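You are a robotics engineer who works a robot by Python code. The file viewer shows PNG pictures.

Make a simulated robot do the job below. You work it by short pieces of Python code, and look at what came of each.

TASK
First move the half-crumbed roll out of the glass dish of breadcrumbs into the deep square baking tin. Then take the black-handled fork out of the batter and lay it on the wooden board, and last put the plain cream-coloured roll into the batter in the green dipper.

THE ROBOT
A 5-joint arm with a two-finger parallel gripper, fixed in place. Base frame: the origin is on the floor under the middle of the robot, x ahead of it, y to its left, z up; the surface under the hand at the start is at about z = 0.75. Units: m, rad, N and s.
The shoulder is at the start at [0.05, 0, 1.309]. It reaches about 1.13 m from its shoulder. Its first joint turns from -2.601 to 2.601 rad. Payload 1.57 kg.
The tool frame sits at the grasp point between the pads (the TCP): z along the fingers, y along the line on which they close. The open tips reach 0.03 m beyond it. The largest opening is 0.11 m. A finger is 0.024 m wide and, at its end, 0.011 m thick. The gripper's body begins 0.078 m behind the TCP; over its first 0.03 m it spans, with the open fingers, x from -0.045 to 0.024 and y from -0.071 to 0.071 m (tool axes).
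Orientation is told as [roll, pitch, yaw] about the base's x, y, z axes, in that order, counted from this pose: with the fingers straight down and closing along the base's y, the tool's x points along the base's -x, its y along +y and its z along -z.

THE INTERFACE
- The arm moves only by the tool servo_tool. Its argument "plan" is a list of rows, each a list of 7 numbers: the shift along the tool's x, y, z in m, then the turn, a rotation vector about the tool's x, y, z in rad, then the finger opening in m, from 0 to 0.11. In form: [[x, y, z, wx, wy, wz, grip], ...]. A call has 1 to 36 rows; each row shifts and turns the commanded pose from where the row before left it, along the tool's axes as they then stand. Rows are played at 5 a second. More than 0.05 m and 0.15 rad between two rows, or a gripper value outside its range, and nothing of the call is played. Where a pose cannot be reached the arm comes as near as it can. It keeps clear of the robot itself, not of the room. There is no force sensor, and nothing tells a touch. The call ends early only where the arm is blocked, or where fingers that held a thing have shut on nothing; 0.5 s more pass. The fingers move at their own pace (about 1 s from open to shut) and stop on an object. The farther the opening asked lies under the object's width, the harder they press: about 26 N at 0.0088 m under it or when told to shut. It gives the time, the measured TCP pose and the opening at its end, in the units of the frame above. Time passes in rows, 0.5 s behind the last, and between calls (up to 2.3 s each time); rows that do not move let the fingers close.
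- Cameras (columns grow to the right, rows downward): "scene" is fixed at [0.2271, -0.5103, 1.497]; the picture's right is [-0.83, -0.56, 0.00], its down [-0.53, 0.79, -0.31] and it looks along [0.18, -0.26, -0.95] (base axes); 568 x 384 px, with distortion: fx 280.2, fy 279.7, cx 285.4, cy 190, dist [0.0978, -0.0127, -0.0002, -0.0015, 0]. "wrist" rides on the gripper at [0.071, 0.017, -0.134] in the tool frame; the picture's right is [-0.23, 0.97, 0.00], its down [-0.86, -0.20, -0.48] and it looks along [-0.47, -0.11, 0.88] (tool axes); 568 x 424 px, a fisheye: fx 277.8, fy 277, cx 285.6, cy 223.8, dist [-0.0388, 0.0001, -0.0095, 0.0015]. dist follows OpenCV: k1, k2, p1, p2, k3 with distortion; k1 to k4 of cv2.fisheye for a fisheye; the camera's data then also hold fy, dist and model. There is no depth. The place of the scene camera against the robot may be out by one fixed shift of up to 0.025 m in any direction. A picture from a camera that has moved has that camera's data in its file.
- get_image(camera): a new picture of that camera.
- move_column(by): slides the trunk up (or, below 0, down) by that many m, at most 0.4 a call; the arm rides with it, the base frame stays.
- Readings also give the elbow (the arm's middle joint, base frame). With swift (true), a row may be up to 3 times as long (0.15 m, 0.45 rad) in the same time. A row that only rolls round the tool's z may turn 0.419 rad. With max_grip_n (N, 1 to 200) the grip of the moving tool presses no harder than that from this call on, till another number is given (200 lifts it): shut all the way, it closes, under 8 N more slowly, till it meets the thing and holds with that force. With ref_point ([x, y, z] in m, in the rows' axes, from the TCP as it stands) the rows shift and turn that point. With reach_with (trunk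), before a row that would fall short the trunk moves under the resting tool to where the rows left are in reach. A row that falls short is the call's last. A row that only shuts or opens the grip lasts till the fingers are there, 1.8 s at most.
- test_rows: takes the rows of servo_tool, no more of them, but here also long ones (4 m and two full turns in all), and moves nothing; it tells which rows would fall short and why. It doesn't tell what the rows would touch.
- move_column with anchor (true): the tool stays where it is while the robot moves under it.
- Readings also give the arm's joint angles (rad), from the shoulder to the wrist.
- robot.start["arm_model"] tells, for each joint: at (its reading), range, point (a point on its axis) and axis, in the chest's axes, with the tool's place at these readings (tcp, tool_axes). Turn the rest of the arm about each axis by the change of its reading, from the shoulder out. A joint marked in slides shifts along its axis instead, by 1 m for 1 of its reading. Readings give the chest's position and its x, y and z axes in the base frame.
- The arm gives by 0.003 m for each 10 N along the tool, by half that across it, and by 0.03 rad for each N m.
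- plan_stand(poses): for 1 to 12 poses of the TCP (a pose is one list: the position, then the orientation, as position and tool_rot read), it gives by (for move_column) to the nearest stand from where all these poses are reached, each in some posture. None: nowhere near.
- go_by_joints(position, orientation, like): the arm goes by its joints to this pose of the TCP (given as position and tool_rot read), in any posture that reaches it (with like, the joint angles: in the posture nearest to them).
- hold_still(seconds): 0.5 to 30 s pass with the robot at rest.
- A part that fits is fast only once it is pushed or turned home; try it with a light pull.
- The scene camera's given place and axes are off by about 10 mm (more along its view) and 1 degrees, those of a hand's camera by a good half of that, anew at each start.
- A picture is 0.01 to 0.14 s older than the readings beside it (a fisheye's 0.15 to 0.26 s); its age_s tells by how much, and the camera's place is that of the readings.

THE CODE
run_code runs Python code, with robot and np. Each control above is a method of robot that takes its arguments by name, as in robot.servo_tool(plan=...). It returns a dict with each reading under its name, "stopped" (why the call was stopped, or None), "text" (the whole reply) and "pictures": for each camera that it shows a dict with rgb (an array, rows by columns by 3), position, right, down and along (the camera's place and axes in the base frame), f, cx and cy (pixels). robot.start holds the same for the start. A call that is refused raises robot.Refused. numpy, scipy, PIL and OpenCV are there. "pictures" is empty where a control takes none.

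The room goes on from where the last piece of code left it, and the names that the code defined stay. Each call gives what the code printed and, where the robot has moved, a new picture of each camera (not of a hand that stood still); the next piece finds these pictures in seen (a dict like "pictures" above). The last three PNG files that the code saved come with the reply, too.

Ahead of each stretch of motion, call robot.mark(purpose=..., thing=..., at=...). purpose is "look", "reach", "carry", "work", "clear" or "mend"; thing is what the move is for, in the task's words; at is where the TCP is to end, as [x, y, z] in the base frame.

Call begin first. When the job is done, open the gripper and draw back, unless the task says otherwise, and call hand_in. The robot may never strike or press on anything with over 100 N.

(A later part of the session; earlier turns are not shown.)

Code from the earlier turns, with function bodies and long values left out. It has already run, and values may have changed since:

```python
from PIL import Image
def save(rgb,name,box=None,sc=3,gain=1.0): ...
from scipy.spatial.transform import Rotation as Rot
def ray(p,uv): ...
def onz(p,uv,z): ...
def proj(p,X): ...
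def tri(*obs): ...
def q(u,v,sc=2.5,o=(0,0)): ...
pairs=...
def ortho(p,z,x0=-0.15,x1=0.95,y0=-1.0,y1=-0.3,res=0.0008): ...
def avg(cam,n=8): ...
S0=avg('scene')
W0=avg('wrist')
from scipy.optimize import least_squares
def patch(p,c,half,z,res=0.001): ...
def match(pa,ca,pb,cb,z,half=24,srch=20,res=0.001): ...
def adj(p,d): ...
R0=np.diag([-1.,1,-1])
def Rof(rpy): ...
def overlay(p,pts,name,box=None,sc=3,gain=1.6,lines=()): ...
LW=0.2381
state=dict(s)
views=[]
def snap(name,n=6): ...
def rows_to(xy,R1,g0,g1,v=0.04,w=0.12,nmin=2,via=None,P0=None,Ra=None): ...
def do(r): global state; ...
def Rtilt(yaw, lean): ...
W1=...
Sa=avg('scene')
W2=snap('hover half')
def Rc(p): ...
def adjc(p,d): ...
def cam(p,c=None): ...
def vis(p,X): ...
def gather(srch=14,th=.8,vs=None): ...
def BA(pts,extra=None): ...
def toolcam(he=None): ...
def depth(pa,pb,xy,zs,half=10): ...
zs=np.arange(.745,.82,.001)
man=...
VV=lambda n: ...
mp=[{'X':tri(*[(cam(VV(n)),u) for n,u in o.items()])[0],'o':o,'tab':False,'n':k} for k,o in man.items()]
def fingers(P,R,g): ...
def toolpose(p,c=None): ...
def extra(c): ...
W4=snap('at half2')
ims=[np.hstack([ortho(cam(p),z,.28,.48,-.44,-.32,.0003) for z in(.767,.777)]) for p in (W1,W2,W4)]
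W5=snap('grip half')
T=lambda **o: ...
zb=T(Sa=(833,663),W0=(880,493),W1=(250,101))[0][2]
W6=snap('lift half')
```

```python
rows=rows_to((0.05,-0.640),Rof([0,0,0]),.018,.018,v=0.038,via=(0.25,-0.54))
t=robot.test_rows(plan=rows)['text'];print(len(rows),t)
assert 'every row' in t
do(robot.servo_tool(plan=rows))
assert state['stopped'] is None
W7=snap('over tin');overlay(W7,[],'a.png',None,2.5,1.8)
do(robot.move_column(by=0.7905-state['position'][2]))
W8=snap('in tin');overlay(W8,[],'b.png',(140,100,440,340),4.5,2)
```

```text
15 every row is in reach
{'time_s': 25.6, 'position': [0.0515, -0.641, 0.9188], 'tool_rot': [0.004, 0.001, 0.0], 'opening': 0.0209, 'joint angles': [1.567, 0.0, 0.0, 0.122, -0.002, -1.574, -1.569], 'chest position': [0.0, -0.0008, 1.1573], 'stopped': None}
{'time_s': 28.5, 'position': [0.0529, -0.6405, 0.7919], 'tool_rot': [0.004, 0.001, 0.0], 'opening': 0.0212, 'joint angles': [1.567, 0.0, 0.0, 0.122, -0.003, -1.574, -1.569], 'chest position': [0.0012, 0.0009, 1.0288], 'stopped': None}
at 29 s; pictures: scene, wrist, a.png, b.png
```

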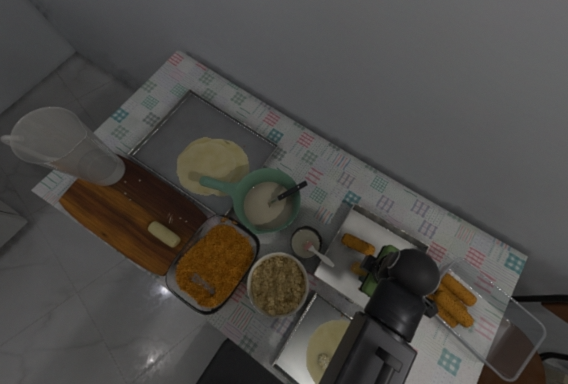

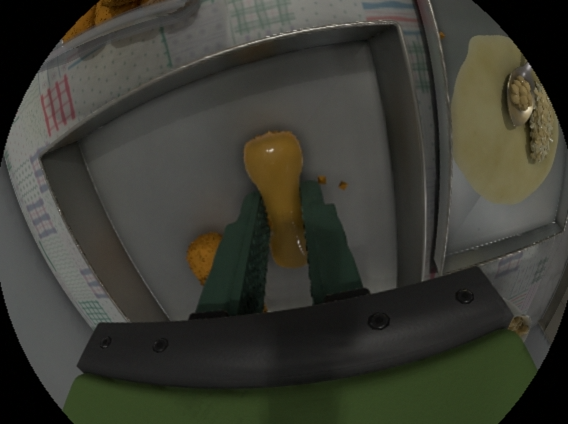

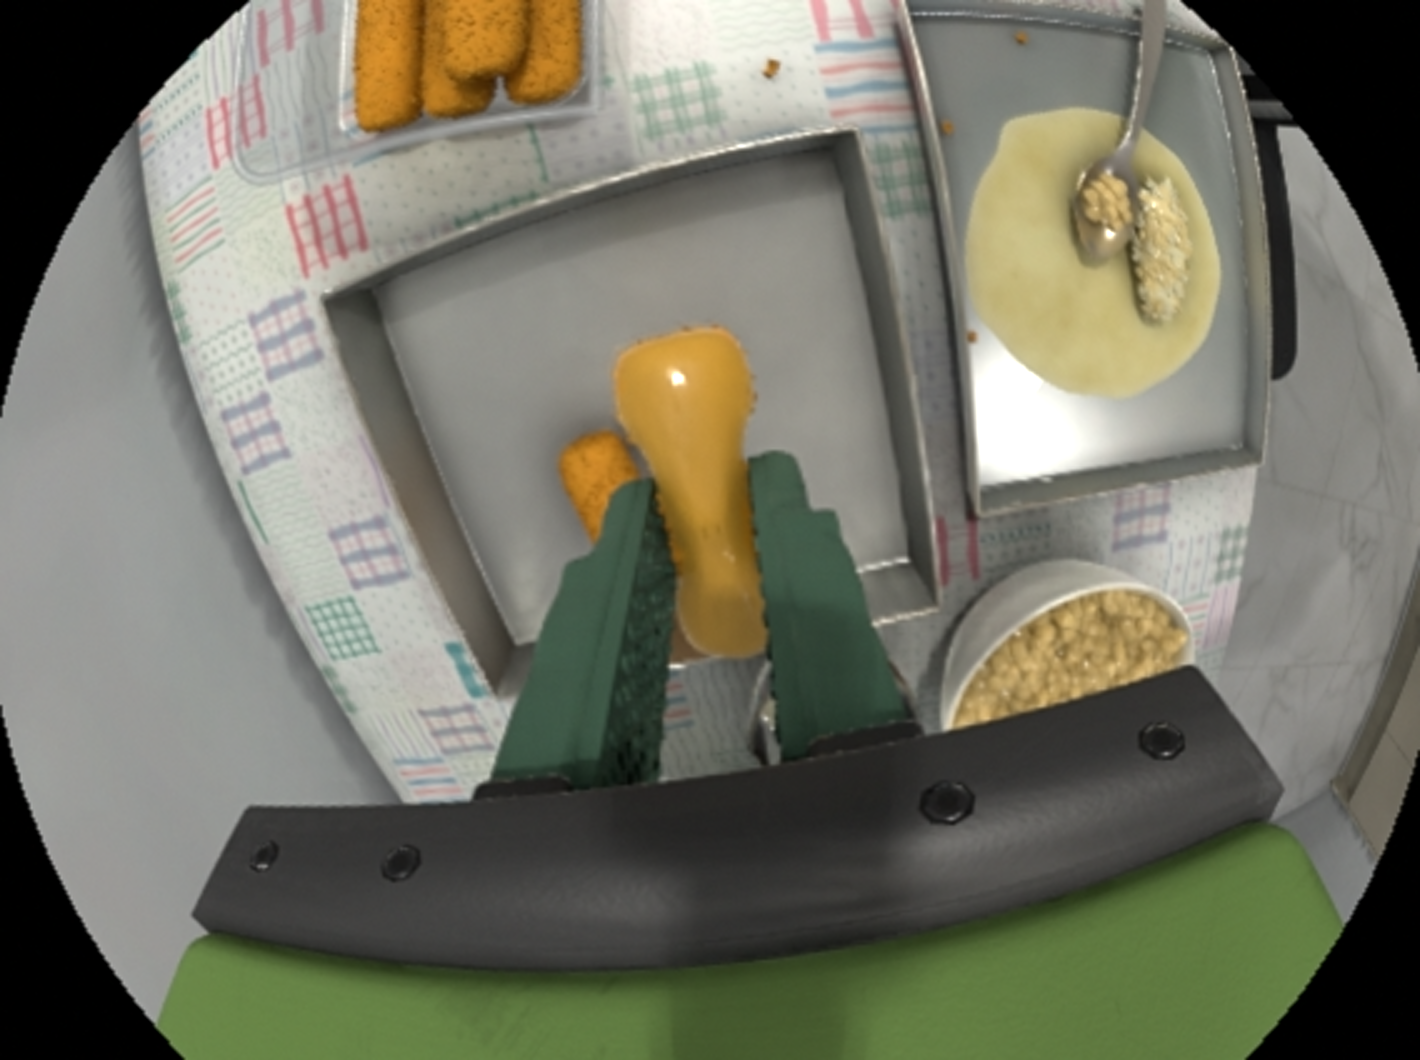

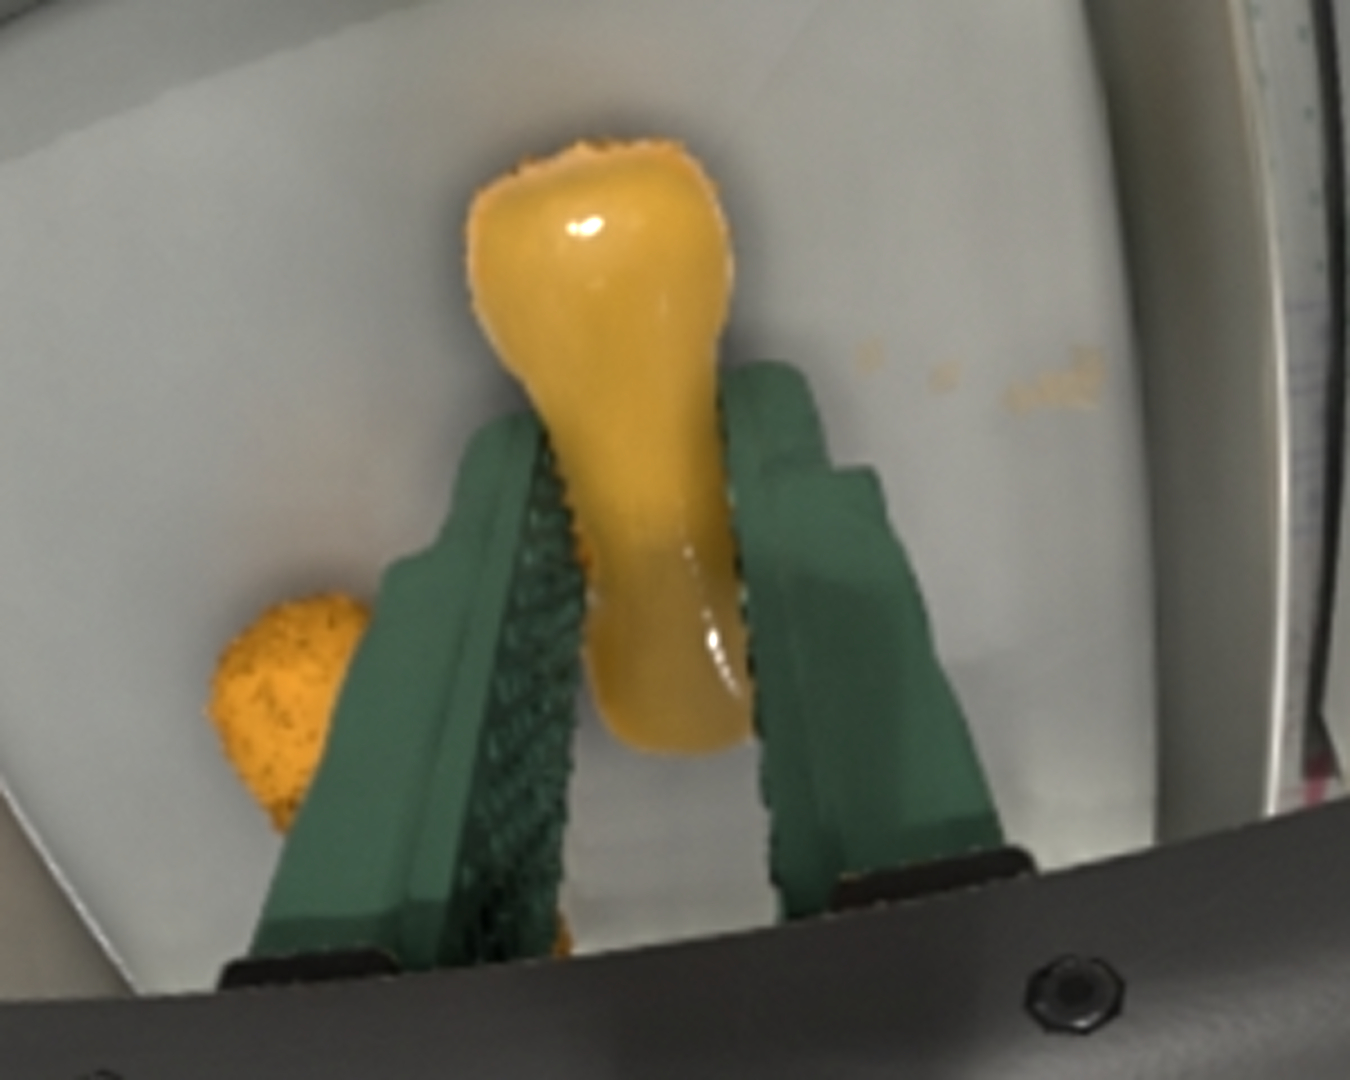

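```python
robot.mark(purpose='clear',thing='half-crumbed roll',at=[0.052,-0.640,0.90])
do(robot.servo_tool(plan=[[0,0,0,0,0,0,0.042]]))
do(robot.move_column(by=0.90-state['position'][2]))
W9=snap('left tin');overlay(W9,[],'a.png',(140,100,440,340),4.5,2)
pts=gather(6,.8,[W0,W1,W2,W6,W7,W9]);BA(pts+mp[:4],extra)
for k,o in man.items(): print(k,tri(*[(cam(VV(n)),u) for n,u in o.items()]))
Image.fromarray(ortho(cam(S0),0.76,.25,.95,-.8,-.3,0.0005)).save('b.png')
```

```text
{'time_s': 29.7, 'position': [0.0527, -0.6405, 0.7916], 'tool_rot': [0.004, 0.001, 0.0], 'opening': 0.042, 'joint angles': [1.567, 0.0, 0.0, 0.122, -0.002, -1.574, -1.569], 'chest position': [0.0012, 0.0006, 1.0287], 'stopped': None}
{'time_s': 31.5, 'position': [0.0521, -0.6403, 0.8986], 'tool_rot': [0.004, 0.001, 0.0], 'opening': 0.042, 'joint angles': [1.567, 0.0, 0.0, 0.122, -0.002, -1.574, -1.569], 'chest position': [-0.0003, -0.0004, 1.1389], 'stopped': None}
he [ 0.0008 -0.0025  0.0139 -0.0026 -0.0014 -0.0094] [0.0003 0.0004 0.0005 0.0023 0.0016 0.0015] 
S [-0.0131 -0.0015  0.0074  0.0027  0.0102 -0.0017] [0.0016 0.0014 0.0009 0.0022 0.0026 0.0015] zt 0.7459 0.0009
start 10 0.05 [ 0.0001  0.0002 -0.0001 -0.     -0.0005 -0.0003]
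over half 16 0.12 [-0.0004 -0.0002  0.0003 -0.0008 -0.0005 -0.0005]
hover half 5 0.41 [-0.0001 -0.0002 -0.0012  0.0015 -0.0003 -0.0022]
lift half 2 0.18 [ 0.0003  0.0006  0.0004 -0.0013  0.0004  0.0003]
over tin 9 0.12 [ 0.0002  0.0004 -0.0006 -0.0003  0.0017  0.0015]
left tin 3 0.94 [ 0.     -0.0007  0.0012  0.0008 -0.001   0.0006]
S 24 0.11 [0.]
riv1 (array([ 0.3092, -0.7158,  0.8425]), [0.0002, 0.0002])
riv2 (array([ 0.3332, -0.6814,  0.8133]), [0.0003, 0.0007, 0.0005])
nk1 (array([ 0.3503, -0.644 ,  0.7706]), [0.0002, 0.0002, 0.0003])
nk2 (array([ 0.3629, -0.6543,  0.7705]), [0.0001, 0.0001])
end (array([ 0.2972, -0.732 ,  0.8545]), [0.0005, 0.0008, 0.0013])
at 31 s; pictures: scene, wrist, a.png, b.png
```

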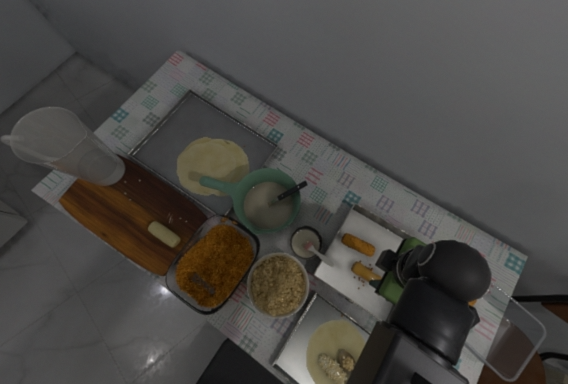

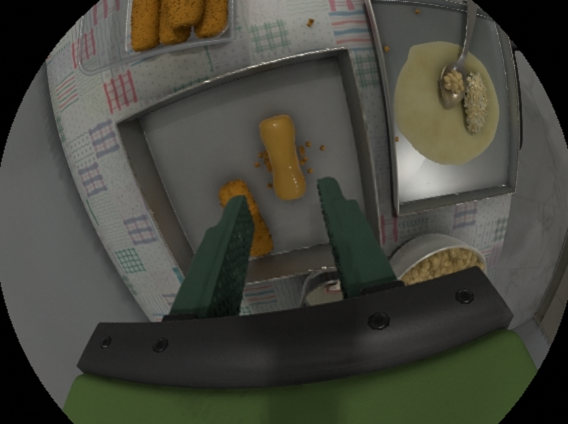

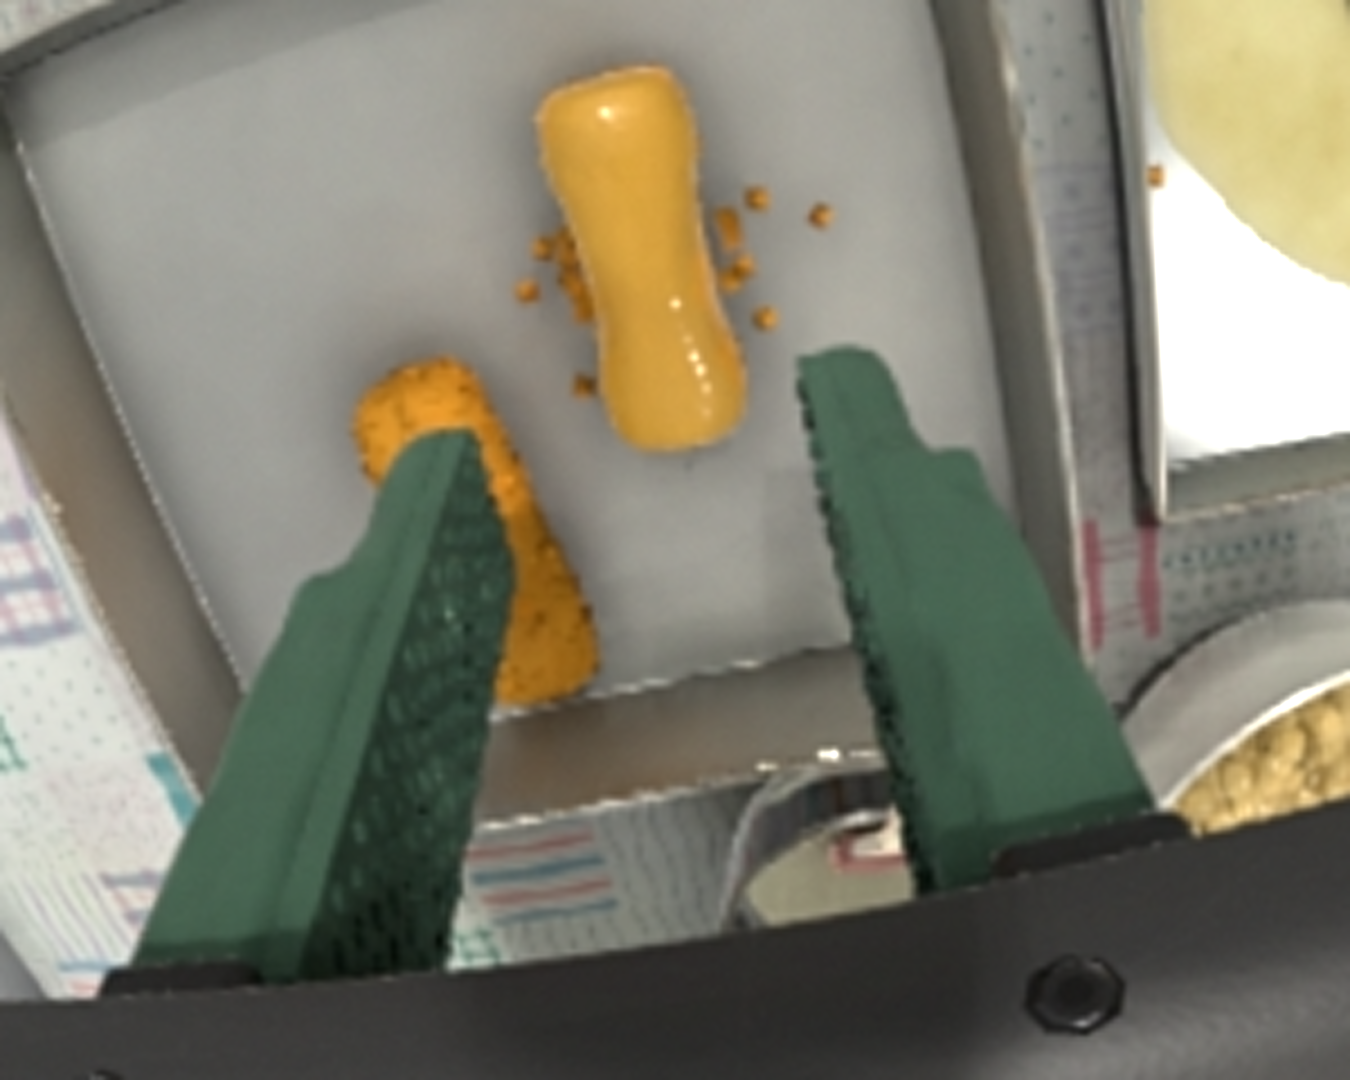

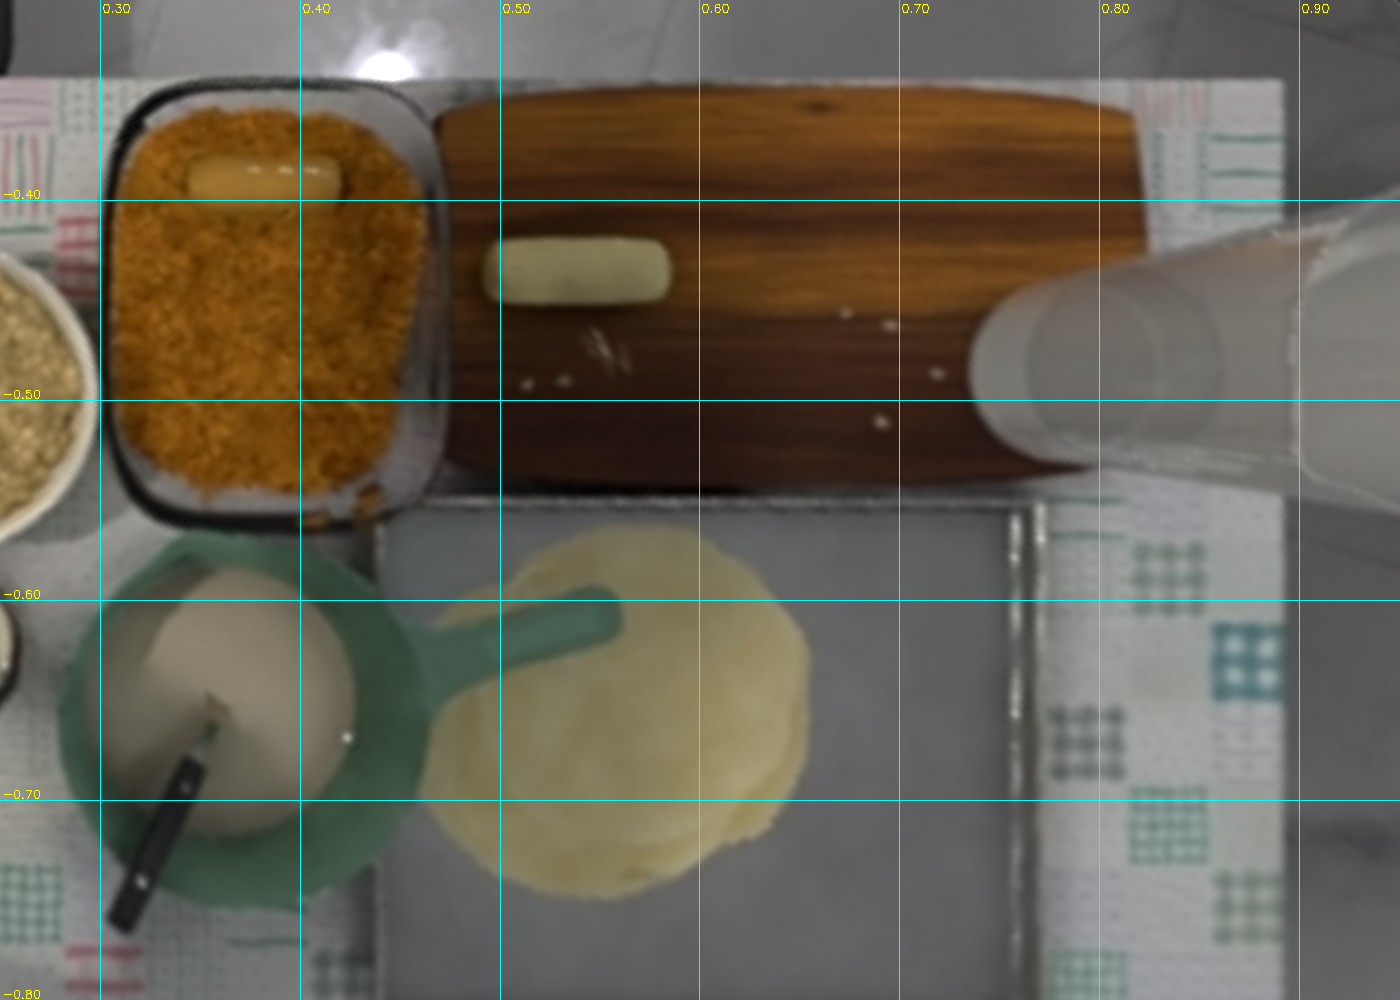

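```python
def circ(obs,x0):
    def f(x): return np.concatenate([np.linalg.norm(onz(cam(p),U,x[2])[:,:2]-x[:2],axis=1)-x[3] for p,U in obs])
    r=least_squares(f,x0);return r.x.round(4),np.abs(r.fun).max().round(4)
Q=lambda L,sc,o:[q(*u,sc,o) for u in L]
rim,e=circ([(Sa,Q([(580,96),(420,125),(290,205),(770,160),(890,260),(965,450),(940,620),(850,760),(160,540),(210,690)],12,(220,160))),(W1,Q([(570,116),(450,150),(340,265),(290,380),(285,560),(340,745),(450,865),(620,932),(950,570)],8,(40,110))),(W2,Q([(240,58),(100,140),(40,330),(55,590),(130,800),(300,1030),(540,1163),(783,880)],8,(0,150)))],[.355,-.647,.83,.08]);print('rim',rim,e)
bat,e=circ([(Sa,Q([(590,260),(400,325),(290,520),(340,710),(560,828),(780,750),(878,530)],12,(220,160))),(W1,Q([(500,300),(478,420),(550,645),(740,745),(900,680),(600,195)],8,(40,110))),(W2,Q([(330,165),(292,350),(400,670),(550,820),(690,857)],8,(0,150)))],[.355,-.647,.77,.06]);print('batter',bat,e)
for a,b in [((337,429),(594,558)),((303,409),(604,579)),((58,183),(640,745))]:
    print('board',tri((cam(S0),q(*a,6,(130,150))),(cam(W1),q(*b))))
for xy in [(.553,-.475),(.52,-.49),(.66,-.356),(.685,-.46)]: print(xy,depth(S0,W1,xy,zs,15))
print('plain',T(Sa=(410,586),W1=(677,570)))
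r1=np.array([0.3092,-0.7158,0.8422]);r2=np.array([0.3333,-0.6814,0.813]);dF=(r2-r1)/np.linalg.norm(r2-r1)
az=np.arctan2(dF[1],dF[0]);sl=np.arcsin(-dF[2]);print(az,sl)
az=0.955;sl=0.595
h=np.array([np.cos(az),np.sin(az)])
RF=Rtilt(az,-sl*h);print(RF,dF)
G=r1+dF*0.037   # top face of handle at the grip
PF=G+RF[:,2]*(0.008-0.03);print(G,PF)
rows=rows_to(PF[:2],RF,.042,.036,v=0.036,w=0.12)
t=robot.test_rows(plan=rows)['text'];print(len(rows),t)
assert 'every row' in t
robot.mark(purpose='reach',thing='black-handled fork',at=PF.round(3).tolist())
do(robot.servo_tool(plan=rows))
W10=snap('over fork');overlay(cam(W10),[r1,r2,G],'a.png',None,2.5,1.8)
```

```text
rim [ 0.3574 -0.6478  0.8295  0.0842] 0.004
batter [ 0.3572 -0.6499  0.7695  0.0664] 0.002
board (array([ 0.5114, -0.4919,  0.7641]), [0.0003, 0.0003])
board (array([ 0.5303, -0.4906,  0.7616]), [0.0004, 0.0004])
board (array([ 0.6909, -0.5108,  0.7586]), [0.0003, 0.0003])
(0.553, -0.475) (0.768, 0.92)
(0.52, -0.49) (0.76, 0.82)
(0.66, -0.356) (0.76, 0.96)
(0.685, -0.46) (0.761, 0.93)
plain (array([ 0.5293, -0.4366,  0.7757]), [0.0009, 0.0009])
0.9596802707539318 0.6075003172714719
[[-4.78345826e-01 -8.16313740e-01 -3.23754765e-01]
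 [-6.76028999e-01  5.77608758e-01 -4.57550998e-01]
 [ 5.60508754e-01 -4.44424165e-18 -8.28148499e-01]] [ 0.47111936  0.67246912 -0.57081681]
[ 0.32663142 -0.69091864  0.82107978] [ 0.33375402 -0.68085252  0.83929904]
13 every row is in reach
{'time_s': 33.8, 'position': [0.2426, -0.6645, 0.9217], 'tool_rot': [-0.069, 0.43, 0.668], 'opening': 0.0393, 'joint angles': [1.155, 0.0, 0.0, 0.126, -0.401, -1.4, -1.805], 'chest position': [-0.0001, -0.0004, 1.139], 'stopped': None}
at 34 s; pictures: scene, wrist, a.png
```

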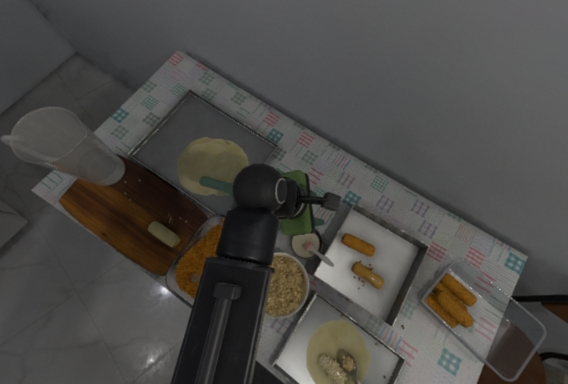

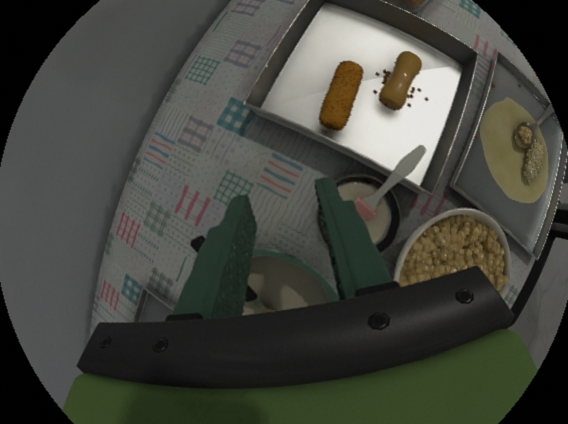

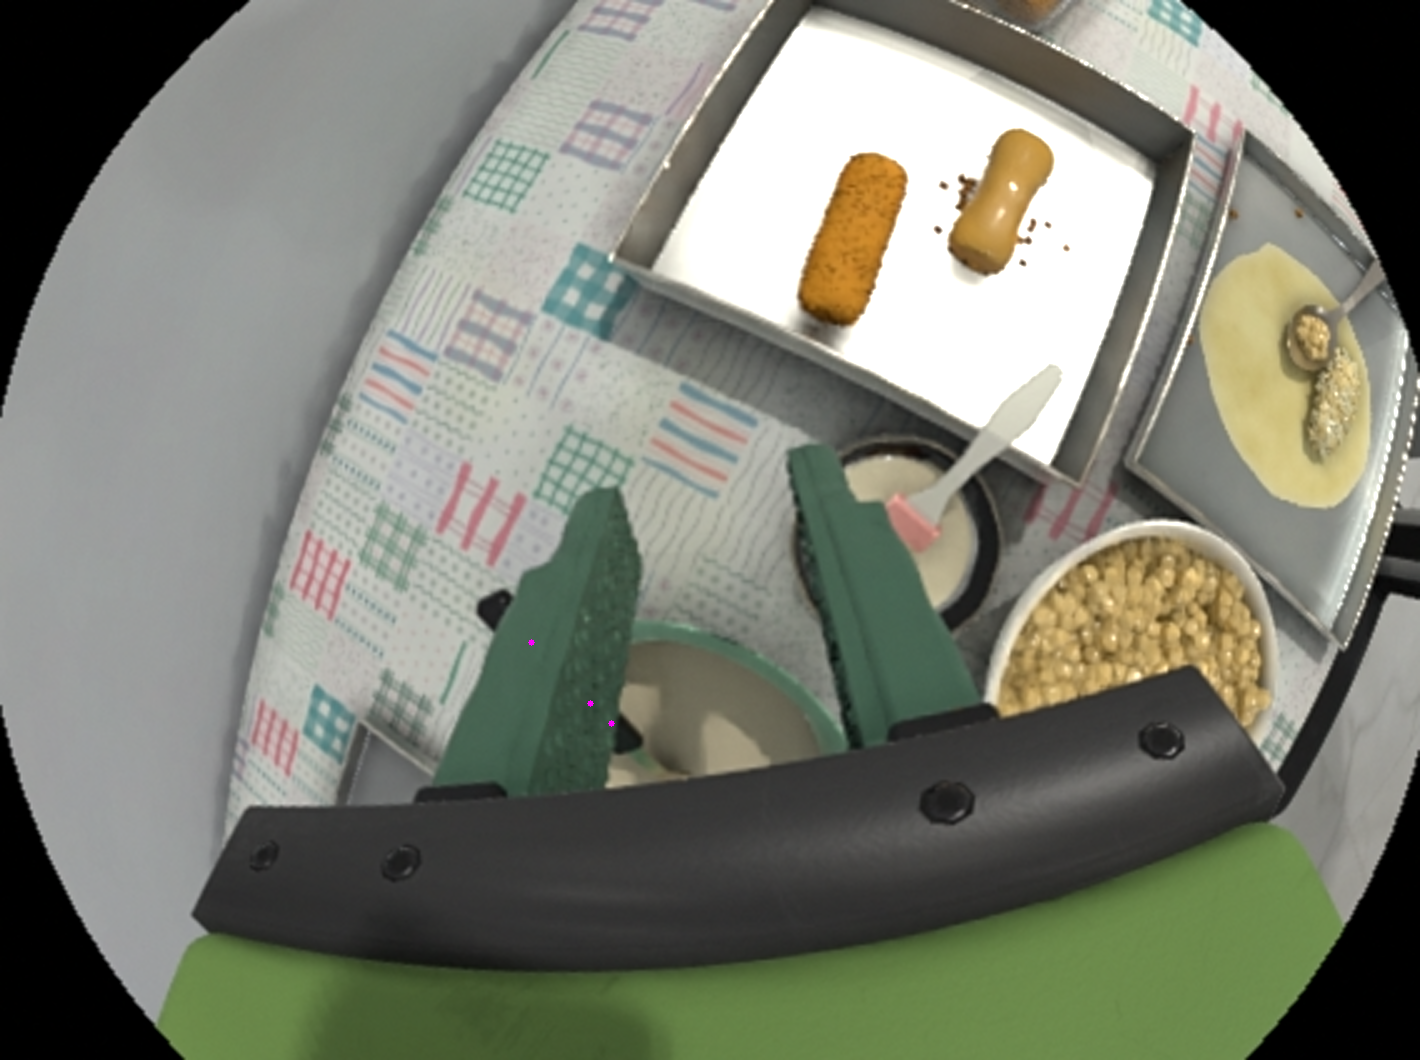

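```python
print(state['text'])
print(np.array(rows).round(4))
P=np.array(W9['P']);R=W9['R']
for a in rows:
    P=P+R@np.array(a[:3]);R=R@Rot.from_rotvec(a[3:6]).as_matrix();print(P.round(4),Rot.from_matrix(R@R0).as_euler('xyz').round(3))
for p in views: print(p['name'],(p['P']-LW*p['R'][:,2])[2].round(4),p['chest'][2],toolpose(p)[0].round(4),p['P'])
```

```text
time_s: 33.8
position: [0.2426, -0.6645, 0.9217]
tool_rot: [-0.069, 0.43, 0.668]
opening: 0.0393
joint angles: [1.155, 0.0, 0.0, 0.126, -0.401, -1.4, -1.805]
elbow: [0.2712, -0.4978, 1.1372]
out of reach, approached as far as the arm can: row 9 (row 9: the arm can't take that pose from this posture; short by 0.01 m and 0.035 rad)
joints allow a turn about the tool's z of: [4.712, -1.222]
trunk travel left (down, up): [-0.633, 0.337]
chest position: [-0.0001, -0.0004, 1.139]
chest axes: [[1.0, 0.0, 0.0001], [0.0, 1.0, 0.0], [-0.0001, 0.0, 1.0]]
[[-0.0073 -0.     -0.      0.0092  0.0175 -0.0295  0.0418]
 [-0.0126 -0.0007 -0.0005  0.0157  0.0299 -0.0503  0.0415]
 [-0.017  -0.0024 -0.0016  0.021   0.04   -0.0673  0.041 ]
 [-0.0205 -0.0051 -0.0033  0.0251  0.0479 -0.0806  0.0405]
 [-0.0228 -0.0087 -0.0054  0.028   0.0535 -0.0901  0.0399]
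 [-0.0236 -0.0128 -0.0077  0.0298  0.0569 -0.0957  0.0393]
 [-0.0229 -0.0168 -0.0097  0.0304  0.058  -0.0976  0.0387]
 [-0.0209 -0.0202 -0.0112  0.0298  0.0569 -0.0957  0.0381]
 [-0.0177 -0.0223 -0.0119  0.028   0.0535 -0.0901  0.0375]
 [-0.0139 -0.0225 -0.0116  0.0251  0.0479 -0.0806  0.037 ]
 [-0.0099 -0.0206 -0.0102  0.021   0.04   -0.0673  0.0365]
 [-0.0063 -0.0164 -0.0079  0.0157  0.0299 -0.0503  0.0362]
 [-0.0031 -0.01   -0.0047  0.0092  0.0175 -0.0295  0.036 ]]
[ 0.0594 -0.6403  0.8986] [-0.005  0.019  0.029]
[ 0.072  -0.6407  0.8989] [-0.019  0.049  0.079]
[ 0.0892 -0.6416  0.8997] [-0.035  0.091  0.146]
[ 0.1105 -0.6435  0.9013] [-0.051  0.142  0.225]
[ 0.1351 -0.6465  0.9039] [-0.064  0.201  0.313]
[ 0.1625 -0.6506  0.9075] [-0.072  0.264  0.407]
[ 0.1918 -0.6555  0.912 ] [-0.074  0.329  0.504]
[ 0.222  -0.6609  0.9173] [-0.069  0.393  0.602]
[ 0.2519 -0.6663  0.9229] [-0.059  0.452  0.697]
[ 0.2798 -0.6714  0.9284] [-0.043  0.504  0.785]
[ 0.304  -0.6758  0.9333] [-0.026  0.547  0.861]
[ 0.3226 -0.679   0.9372] [-0.01   0.577  0.92 ]
[ 0.3338 -0.6809  0.9395] [-0.     0.595  0.955]
start 1.3083 1.3087 [ 0.0386 -0.6766  1.0709] [ 0.04   -0.6774  1.0702]
over half 1.309 1.3087 [ 0.3798 -0.3921  1.0697] [ 0.3797 -0.3915  1.0713]
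hover half 1.1293 1.1284 [ 0.3799 -0.3917  0.8918] [ 0.3801 -0.3912  0.8917]
at half 1.0312 1.0301 [ 0.3798 -0.3961  0.7915] [ 0.3826 -0.396   0.7939]
at half2 1.0311 1.0337 [ 0.3813 -0.3968  0.7952] [ 0.3825 -0.3961  0.7936]
grip half 1.0314 1.0339 [ 0.38   -0.3942  0.7946] [ 0.3821 -0.3956  0.7938]
lift half 1.1573 1.1574 [ 0.3806 -0.3965  0.9195] [ 0.3806 -0.3964  0.9197]
over tin 1.1569 1.1573 [ 0.051  -0.6411  0.9194] [ 0.0515 -0.641   0.9188]
in tin 1.03 1.0288 [ 0.0513 -0.6404  0.7907] [ 0.0529 -0.6405  0.7919]
left tin 1.1367 1.1389 [ 0.0505 -0.6417  0.8983] [ 0.0521 -0.6403  0.8986]
over fork 1.1376 1.139 [ 0.2427 -0.6653  0.9229] [ 0.2426 -0.6645  0.9217]
at 34 s; pictures: none, as the robot has not moved
```

```python
def do(r):
    global state
    state=r;print({k:r[k] for k in('time_s','position','tool_rot','opening','joint angles','chest position','stopped')})
    for l in r['text'].split('\n'):
        if 'short' in l or 'block' in l: print('!!',l)
    return r
rows=rows_to(PF[:2],RF,.036,.036,v=0.028,w=0.09)
t=robot.test_rows(plan=rows)['text'];print(len(rows),t)
assert 'every row' in t
do(robot.servo_tool(plan=rows))
W11=snap('over fork2');overlay(cam(W11),[r1,r2,G],'a.png',None,2.5,1.8)
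overlay(cam(W11),[r1,r2,G],'b.png',(200,150,400,330),6,2.5)
```

```text
5 every row is in reach
{'time_s': 35.1, 'position': [0.2908, -0.6757, 0.9316], 'tool_rot': [-0.036, 0.527, 0.813], 'opening': 0.0354, 'joint angles': [1.073, 0.0, 0.0, 0.143, -0.494, -1.377, -1.85], 'chest position': [-0.0002, -0.0004, 1.1386], 'stopped': None}
!! out of reach, approached as far as the arm can: row 3 (row 3: the arm can't take that pose from this posture; short by 0.01 m and 0.035 rad)
at 35 s; pictures: scene, wrist, a.png, b.png
```

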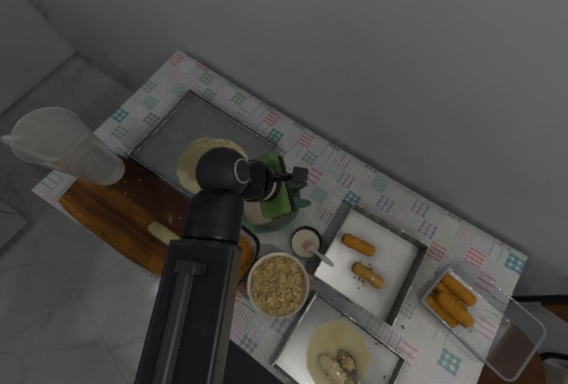

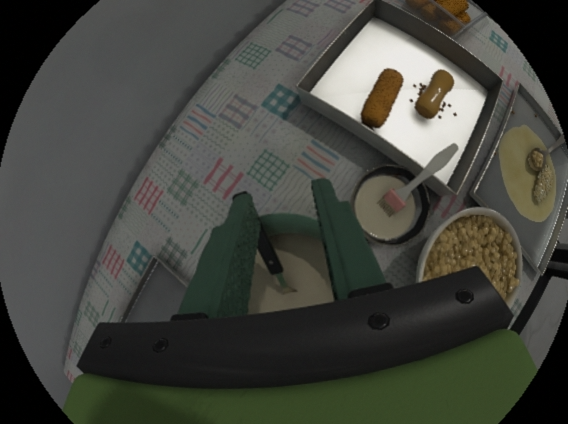

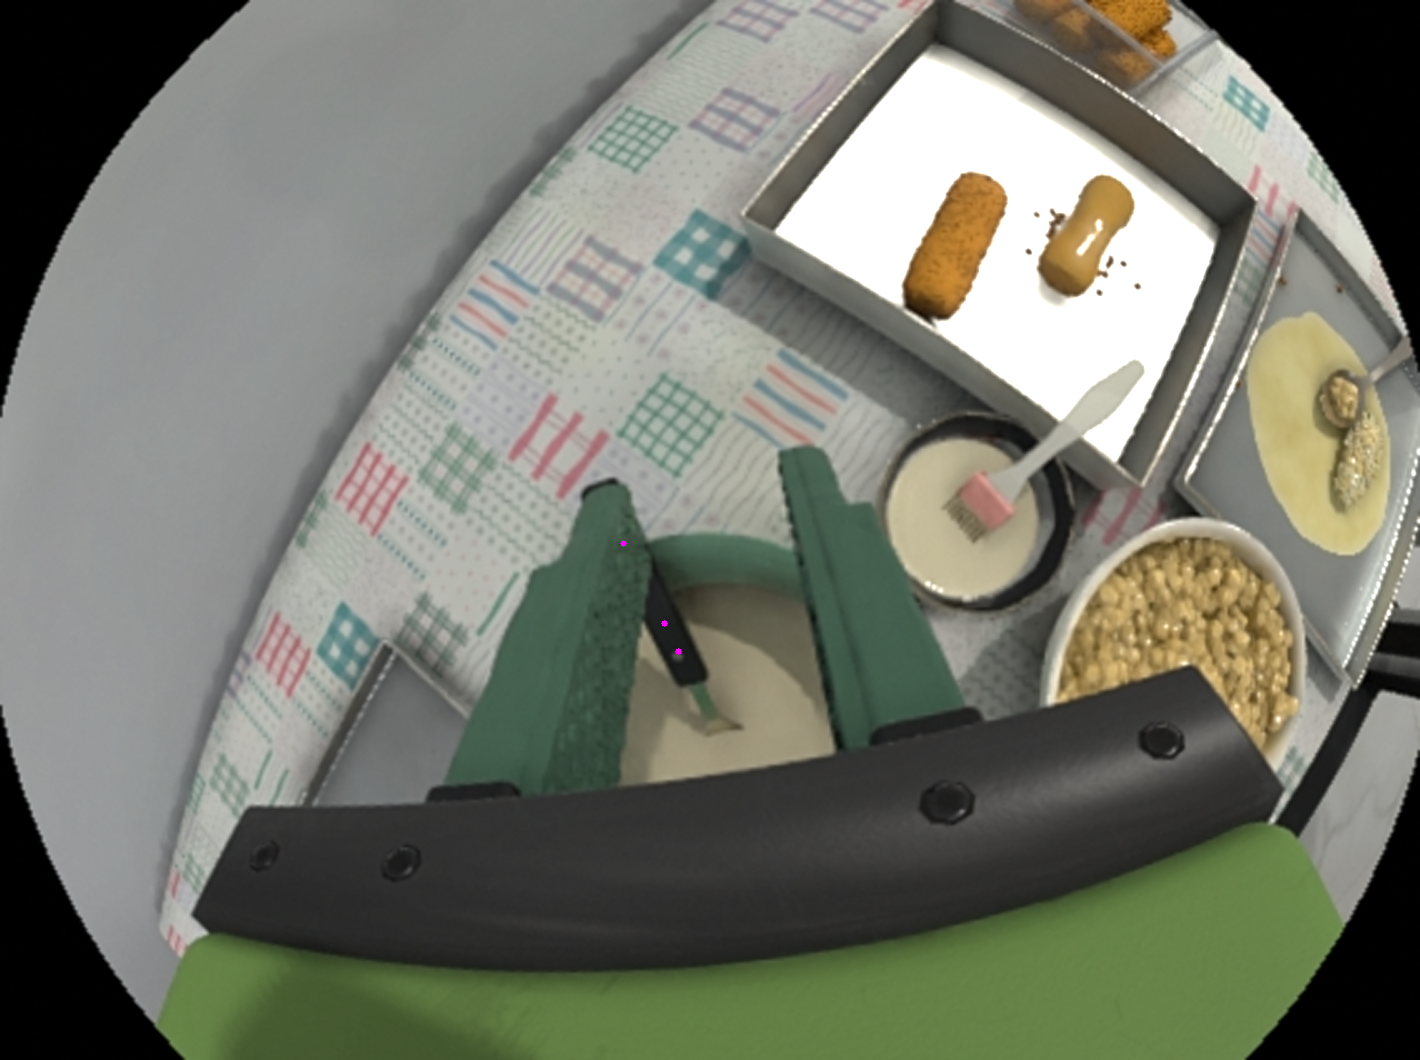

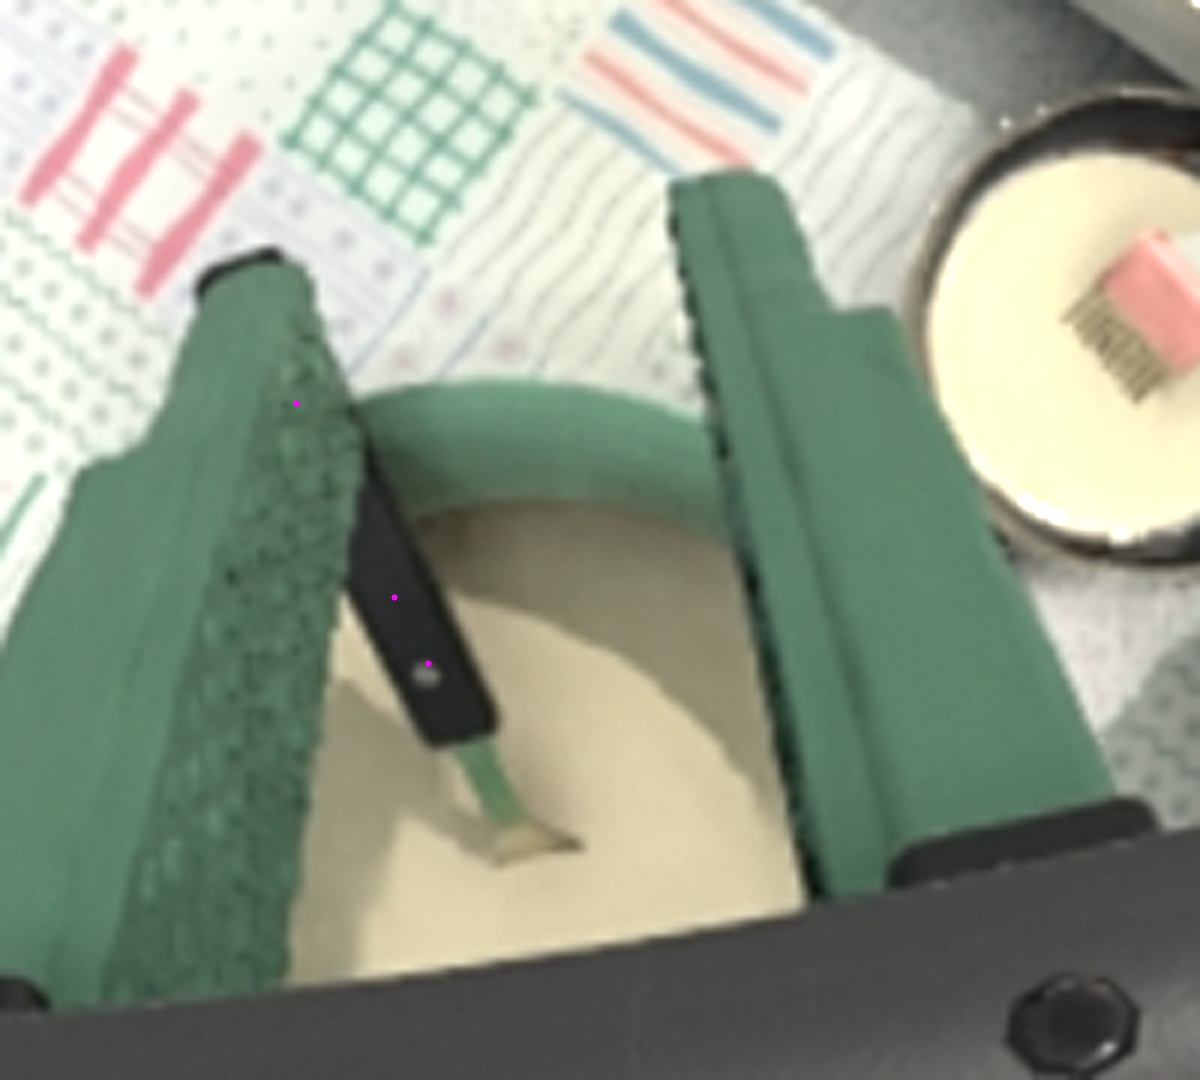

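```python
Ra=Rof(state['tool_rot']);P0=np.array(state['position'])
print((P0-LW*Ra[:,2])[2],state['chest position'])
rows=rows_to(PF[:2],RF,.036,.036,v=0.028,w=0.09);print(len(rows))
for dz in [-.008,-.005,-.003,-.002,-.001,0,.001,.002,.003,.005,.008]:
    a=robot.test_rows(plan=[[*(Ra.T@[0,0,dz]),0,0,0,.036]])['text']
    b=robot.test_rows(plan=rows+[[*(RF.T@[0,0,dz]),0,0,0,.036]])['text']
    print(dz,'|',a[:125],'|',b[:125])
```

```text
1.1372612004987526 [-0.0002, -0.0004, 1.1386]
2
-0.008 | would fall short: row 1 (row 1: the arm can't take that pose from this posture; short by 0.008 m and 0.0 rad; no clear postur | would fall short: row 3 (row 3: the arm can't take that pose from this posture; short by 0.009 m and 0.0 rad; no clear postur
-0.005 | would fall short: row 1 (row 1: the arm can't take that pose from this posture; short by 0.005 m and 0.0 rad; no clear postur | would fall short: row 3 (row 3: the arm can't take that pose from this posture; short by 0.006 m and 0.0 rad; no clear postur
-0.003 | would fall short: row 1 (row 1: the arm can't take that pose from this posture; short by 0.003 m and 0.0 rad; no clear postur | would fall short: row 3 (row 3: the arm can't take that pose from this posture; short by 0.004 m and 0.0 rad; no clear postur
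-0.002 | every row is in reach | every row is in reach
-0.001 | every row is in reach | every row is in reach
0 | every row is in reach | every row is in reach
0.001 | every row is in reach | every row is in reach
0.002 | every row is in reach | every row is in reach
0.003 | every row is in reach | every row is in reach
0.005 | would fall short: row 1 (row 1: the arm can't take that pose from this posture; short by 0.005 m and 0.0 rad; no clear postur | would fall short: row 3 (row 3: the arm can't take that pose from this posture; short by 0.004 m and 0.0 rad; no clear postur
0.008 | would fall short: row 1 (row 1: the arm can't take that pose from this posture; short by 0.008 m and 0.0 rad; no clear postur | would fall short: row 3 (row 3: the arm can't take that pose from this posture; short by 0.007 m and 0.0 rad; no clear postur
at 35 s; pictures: scene, wrist
```

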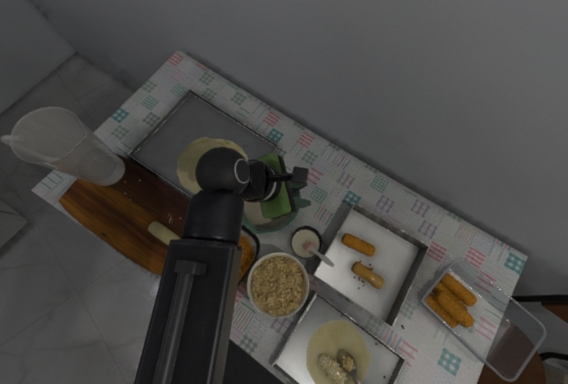

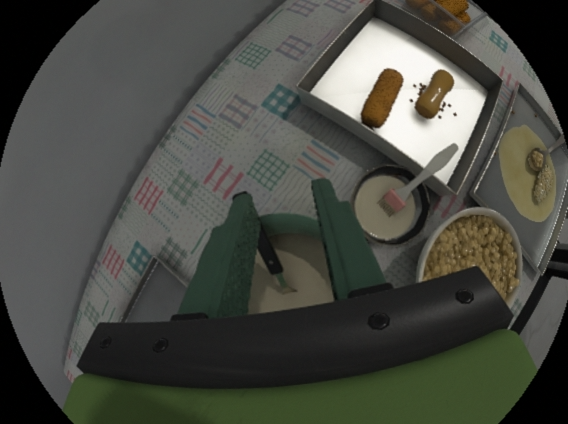

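```python
def Rafter(rows):
    R=Rof(state['tool_rot'])
    for a in rows: R=R@Rot.from_rotvec(a[3:6]).as_matrix()
    return R
def zoff(rows,g,it=8):
    R=Rafter(rows);b=[]
    for sg in(1,-1):
        lo,hi=0,.0064
        for _ in range(it):
            m=(lo+hi)/2
            if 'every' in robot.test_rows(plan=rows+[[*(R.T@[0,0,sg*m]),0,0,0,g]])['text']: lo=m
            else: hi=m
        b.append(sg*(lo+hi)/2)
    return (b[0]+b[1])/2,(b[0]-b[1])/2
import time;t0=time.time()
rows=rows_to(PF[:2],RF,.036,.036,nmin=3)
for k in range(len(rows)+1): print(k,zoff(rows[:k],.036))
print(time.time()-t0)
```

```text
0 (0.00022499999999999994, 0.0031875000000000002)
1 (0.0004499999999999999, 0.0032375000000000004)
2 (0.0010125, 0.003225)
3 (0.0013375, 0.0031999999999999997)
13.824640035629272
at 35 s; pictures: scene, wrist
```

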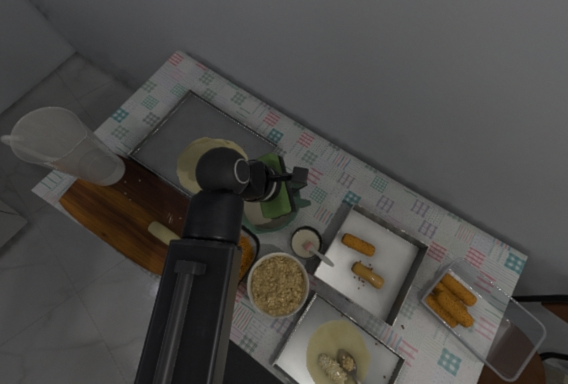

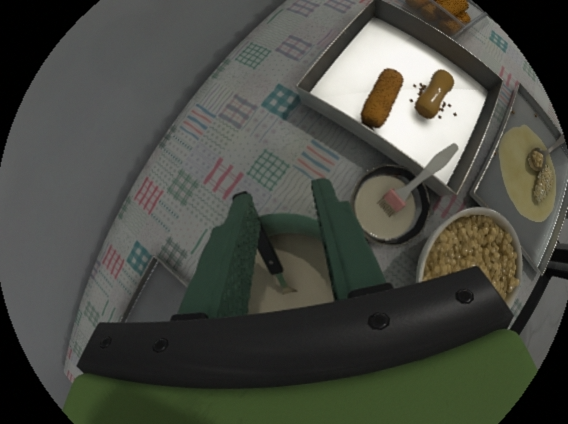

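```python
print(state['tool_rot'],Rot.from_matrix(toolpose(W11)[1]@R0).as_euler('xyz'))
for d in([.05,0,0],[0,.05,0]): print(d,zoff([[*(Ra.T@d),0,0,0,.036]],.036,7))
for rv in([0,.05,0],[0,-.05,0],[.05,0,0],[0,0,.2]):
    Rn=Ra@Rot.from_rotvec(rv).as_matrix()
    print(rv,Rn[2,2]-Ra[2,2],zoff([[*(Ra.T@(LW*(Rn[:,2]-Ra[:,2]))),*rv,.036]],.036,7))
print(np.array(rows).round(4),LW)
```

```text
[-0.036, 0.527, 0.813] [-0.03632493  0.52783625  0.81653858]
[0.05, 0, 0] (0.0, 0.003175)
[0, 0.05, 0] (4.99999999999997e-05, 0.003125)
[0, 0.05, 0] 0.026216130576623753 (0.00032499999999999977, 0.0032500000000000003)
[0, -0.05, 0] -0.024057180996766236 (0.0003749999999999999, 0.0031500000000000005)
[0.05, 0, 0] 0.0026342663594927096 (0.00035000000000000005, 0.0031750000000000003)
[0, 0, 0.2] 0.0 (0.0010500000000000002, 0.0031750000000000003)
[[-0.0049 -0.0097 -0.0051  0.011   0.0182 -0.0337  0.036 ]
 [-0.0073 -0.0161 -0.0084  0.0176  0.0292 -0.054   0.036 ]
 [-0.004  -0.0106 -0.0053  0.011   0.0182 -0.0337  0.036 ]] 0.2381
at 35 s; pictures: scene, wrist
```

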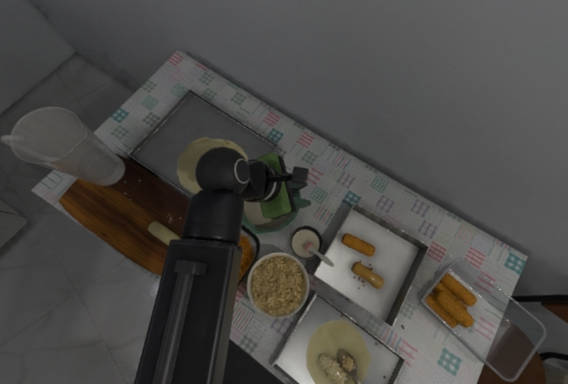

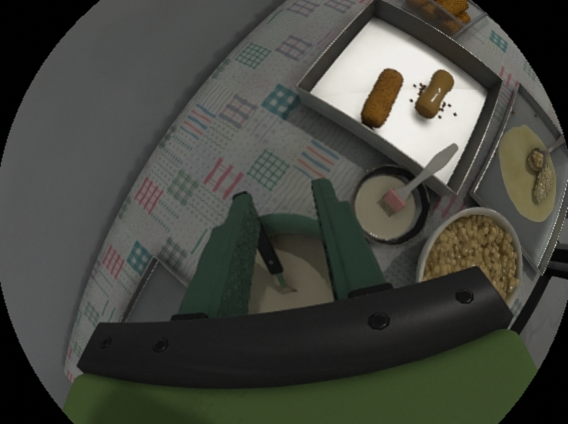

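```python
man['riv2']['over fork2']=q(426,674,6,(200,150));man['nk1']['over fork2']=q(584,847,6,(200,150))
mp=[{'X':tri(*[(cam(VV(n)),u) for n,u in o.items()])[0],'o':o,'tab':False,'n':k} for k,o in man.items()]
pts=gather(6,.82,[W0,W1,W2,W6,W7,W9,W10,W11]);BA(pts+mp[:4],extra)
for k,o in man.items(): print(k,tri(*[(cam(VV(n)),u) for n,u in o.items()]))
r1=mp[0]['X'];r2=mp[1]['X'];dF=(r2-r1)/np.linalg.norm(r2-r1);print(np.arctan2(dF[1],dF[0]),np.arcsin(-dF[2]))
G=r2-dF*0.014;PF=G+RF[:,2]*(0.008-0.03);print(G,PF)
def fixrows(rows,step=1):
    n=len(rows);ks=sorted(set(list(range(step,n,step))+[n]))
    off=[zoff(rows[:k],rows[k-1][6],6) for k in ks];print(np.round(off,4).tolist())
    o=np.interp(range(n+1),[0]+ks,[0]+[x[0] for x in off])
    out=[]
    for i,a in enumerate(rows):
        R=Rafter(rows[:i]);out.append([*(np.array(a[:3])+R.T@[0,0,o[i+1]-o[i]]),*a[3:]])
    return np.array(out).tolist()
rows=fixrows(rows_to(PF[:2],RF,.036,.036,nmin=4))
do(robot.servo_tool(plan=rows))
W12=snap('over fork3')
overlay(cam(W12),[r1,r2,G],'b.png',(200,130,400,310),6,2.5)
```

```text
he [ 0.0007 -0.0023  0.0142 -0.001  -0.     -0.0101] [0.0003 0.0003 0.0005 0.0016 0.0013 0.0014] 
S [-0.0123 -0.0016  0.0079  0.0027  0.0113  0.0005] [0.0013 0.0013 0.0009 0.0019 0.0019 0.0014] zt 0.7465 0.0008
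start 10 0.12 [-0.0002  0.0006 -0.0003 -0.0009 -0.0011 -0.0017]
over half 15 0.17 [-0.0002 -0.0001 -0.0001 -0.0014 -0.0012 -0.0013]
hover half 5 0.49 [ 0.0001  0.0002 -0.0018  0.0012 -0.0008 -0.0024]
lift half 4 0.16 [ 0.0002  0.0004  0.0006 -0.0008  0.0013 -0.    ]
over tin 8 0.12 [ 0.0001  0.0008 -0.0009 -0.001   0.0003  0.0003]
left tin 7 0.24 [ 0.0004 -0.0008  0.0024  0.0008  0.0008  0.0017]
over fork 13 0.13 [ 0.0003 -0.0005  0.0004  0.0012  0.0015  0.002 ]
over fork2 14 0.11 [ 0.0003 -0.0005  0.0001  0.0006  0.0001  0.0007]
S 26 0.17 [0.]
riv1 (array([ 0.3097, -0.7157,  0.8428]), [0.0003, 0.0003])
riv2 (array([ 0.3337, -0.6809,  0.8141]), [0.0001, 0.0007, 0.0005, 0.0003])
nk1 (array([ 0.3505, -0.6427,  0.7726]), [0.0008, 0.0003, 0.0006, 0.0008])
nk2 (array([ 0.3632, -0.6539,  0.7711]), [0.0001, 0.0001])
end (array([ 0.2977, -0.7321,  0.8546]), [0.0005, 0.0008, 0.0012])
0.9707066950391267 0.5993498593999492
[ 0.32716058 -0.69027616  0.82182609] [ 0.33428318 -0.68021004  0.84004536]
[[0.0004, 0.0032], [0.0011, 0.0032], [0.0013, 0.0033], [0.002, 0.0033]]
{'time_s': 36.4, 'position': [0.3339, -0.677, 0.9414], 'tool_rot': [0.003, 0.596, 0.964], 'opening': 0.0354, 'joint angles': [1.004, 0.0, 0.0, 0.154, -0.56, -1.354, -1.904], 'chest position': [-0.0002, -0.0004, 1.1387], 'stopped': None}
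at 36 s; pictures: scene, wrist, b.png
```

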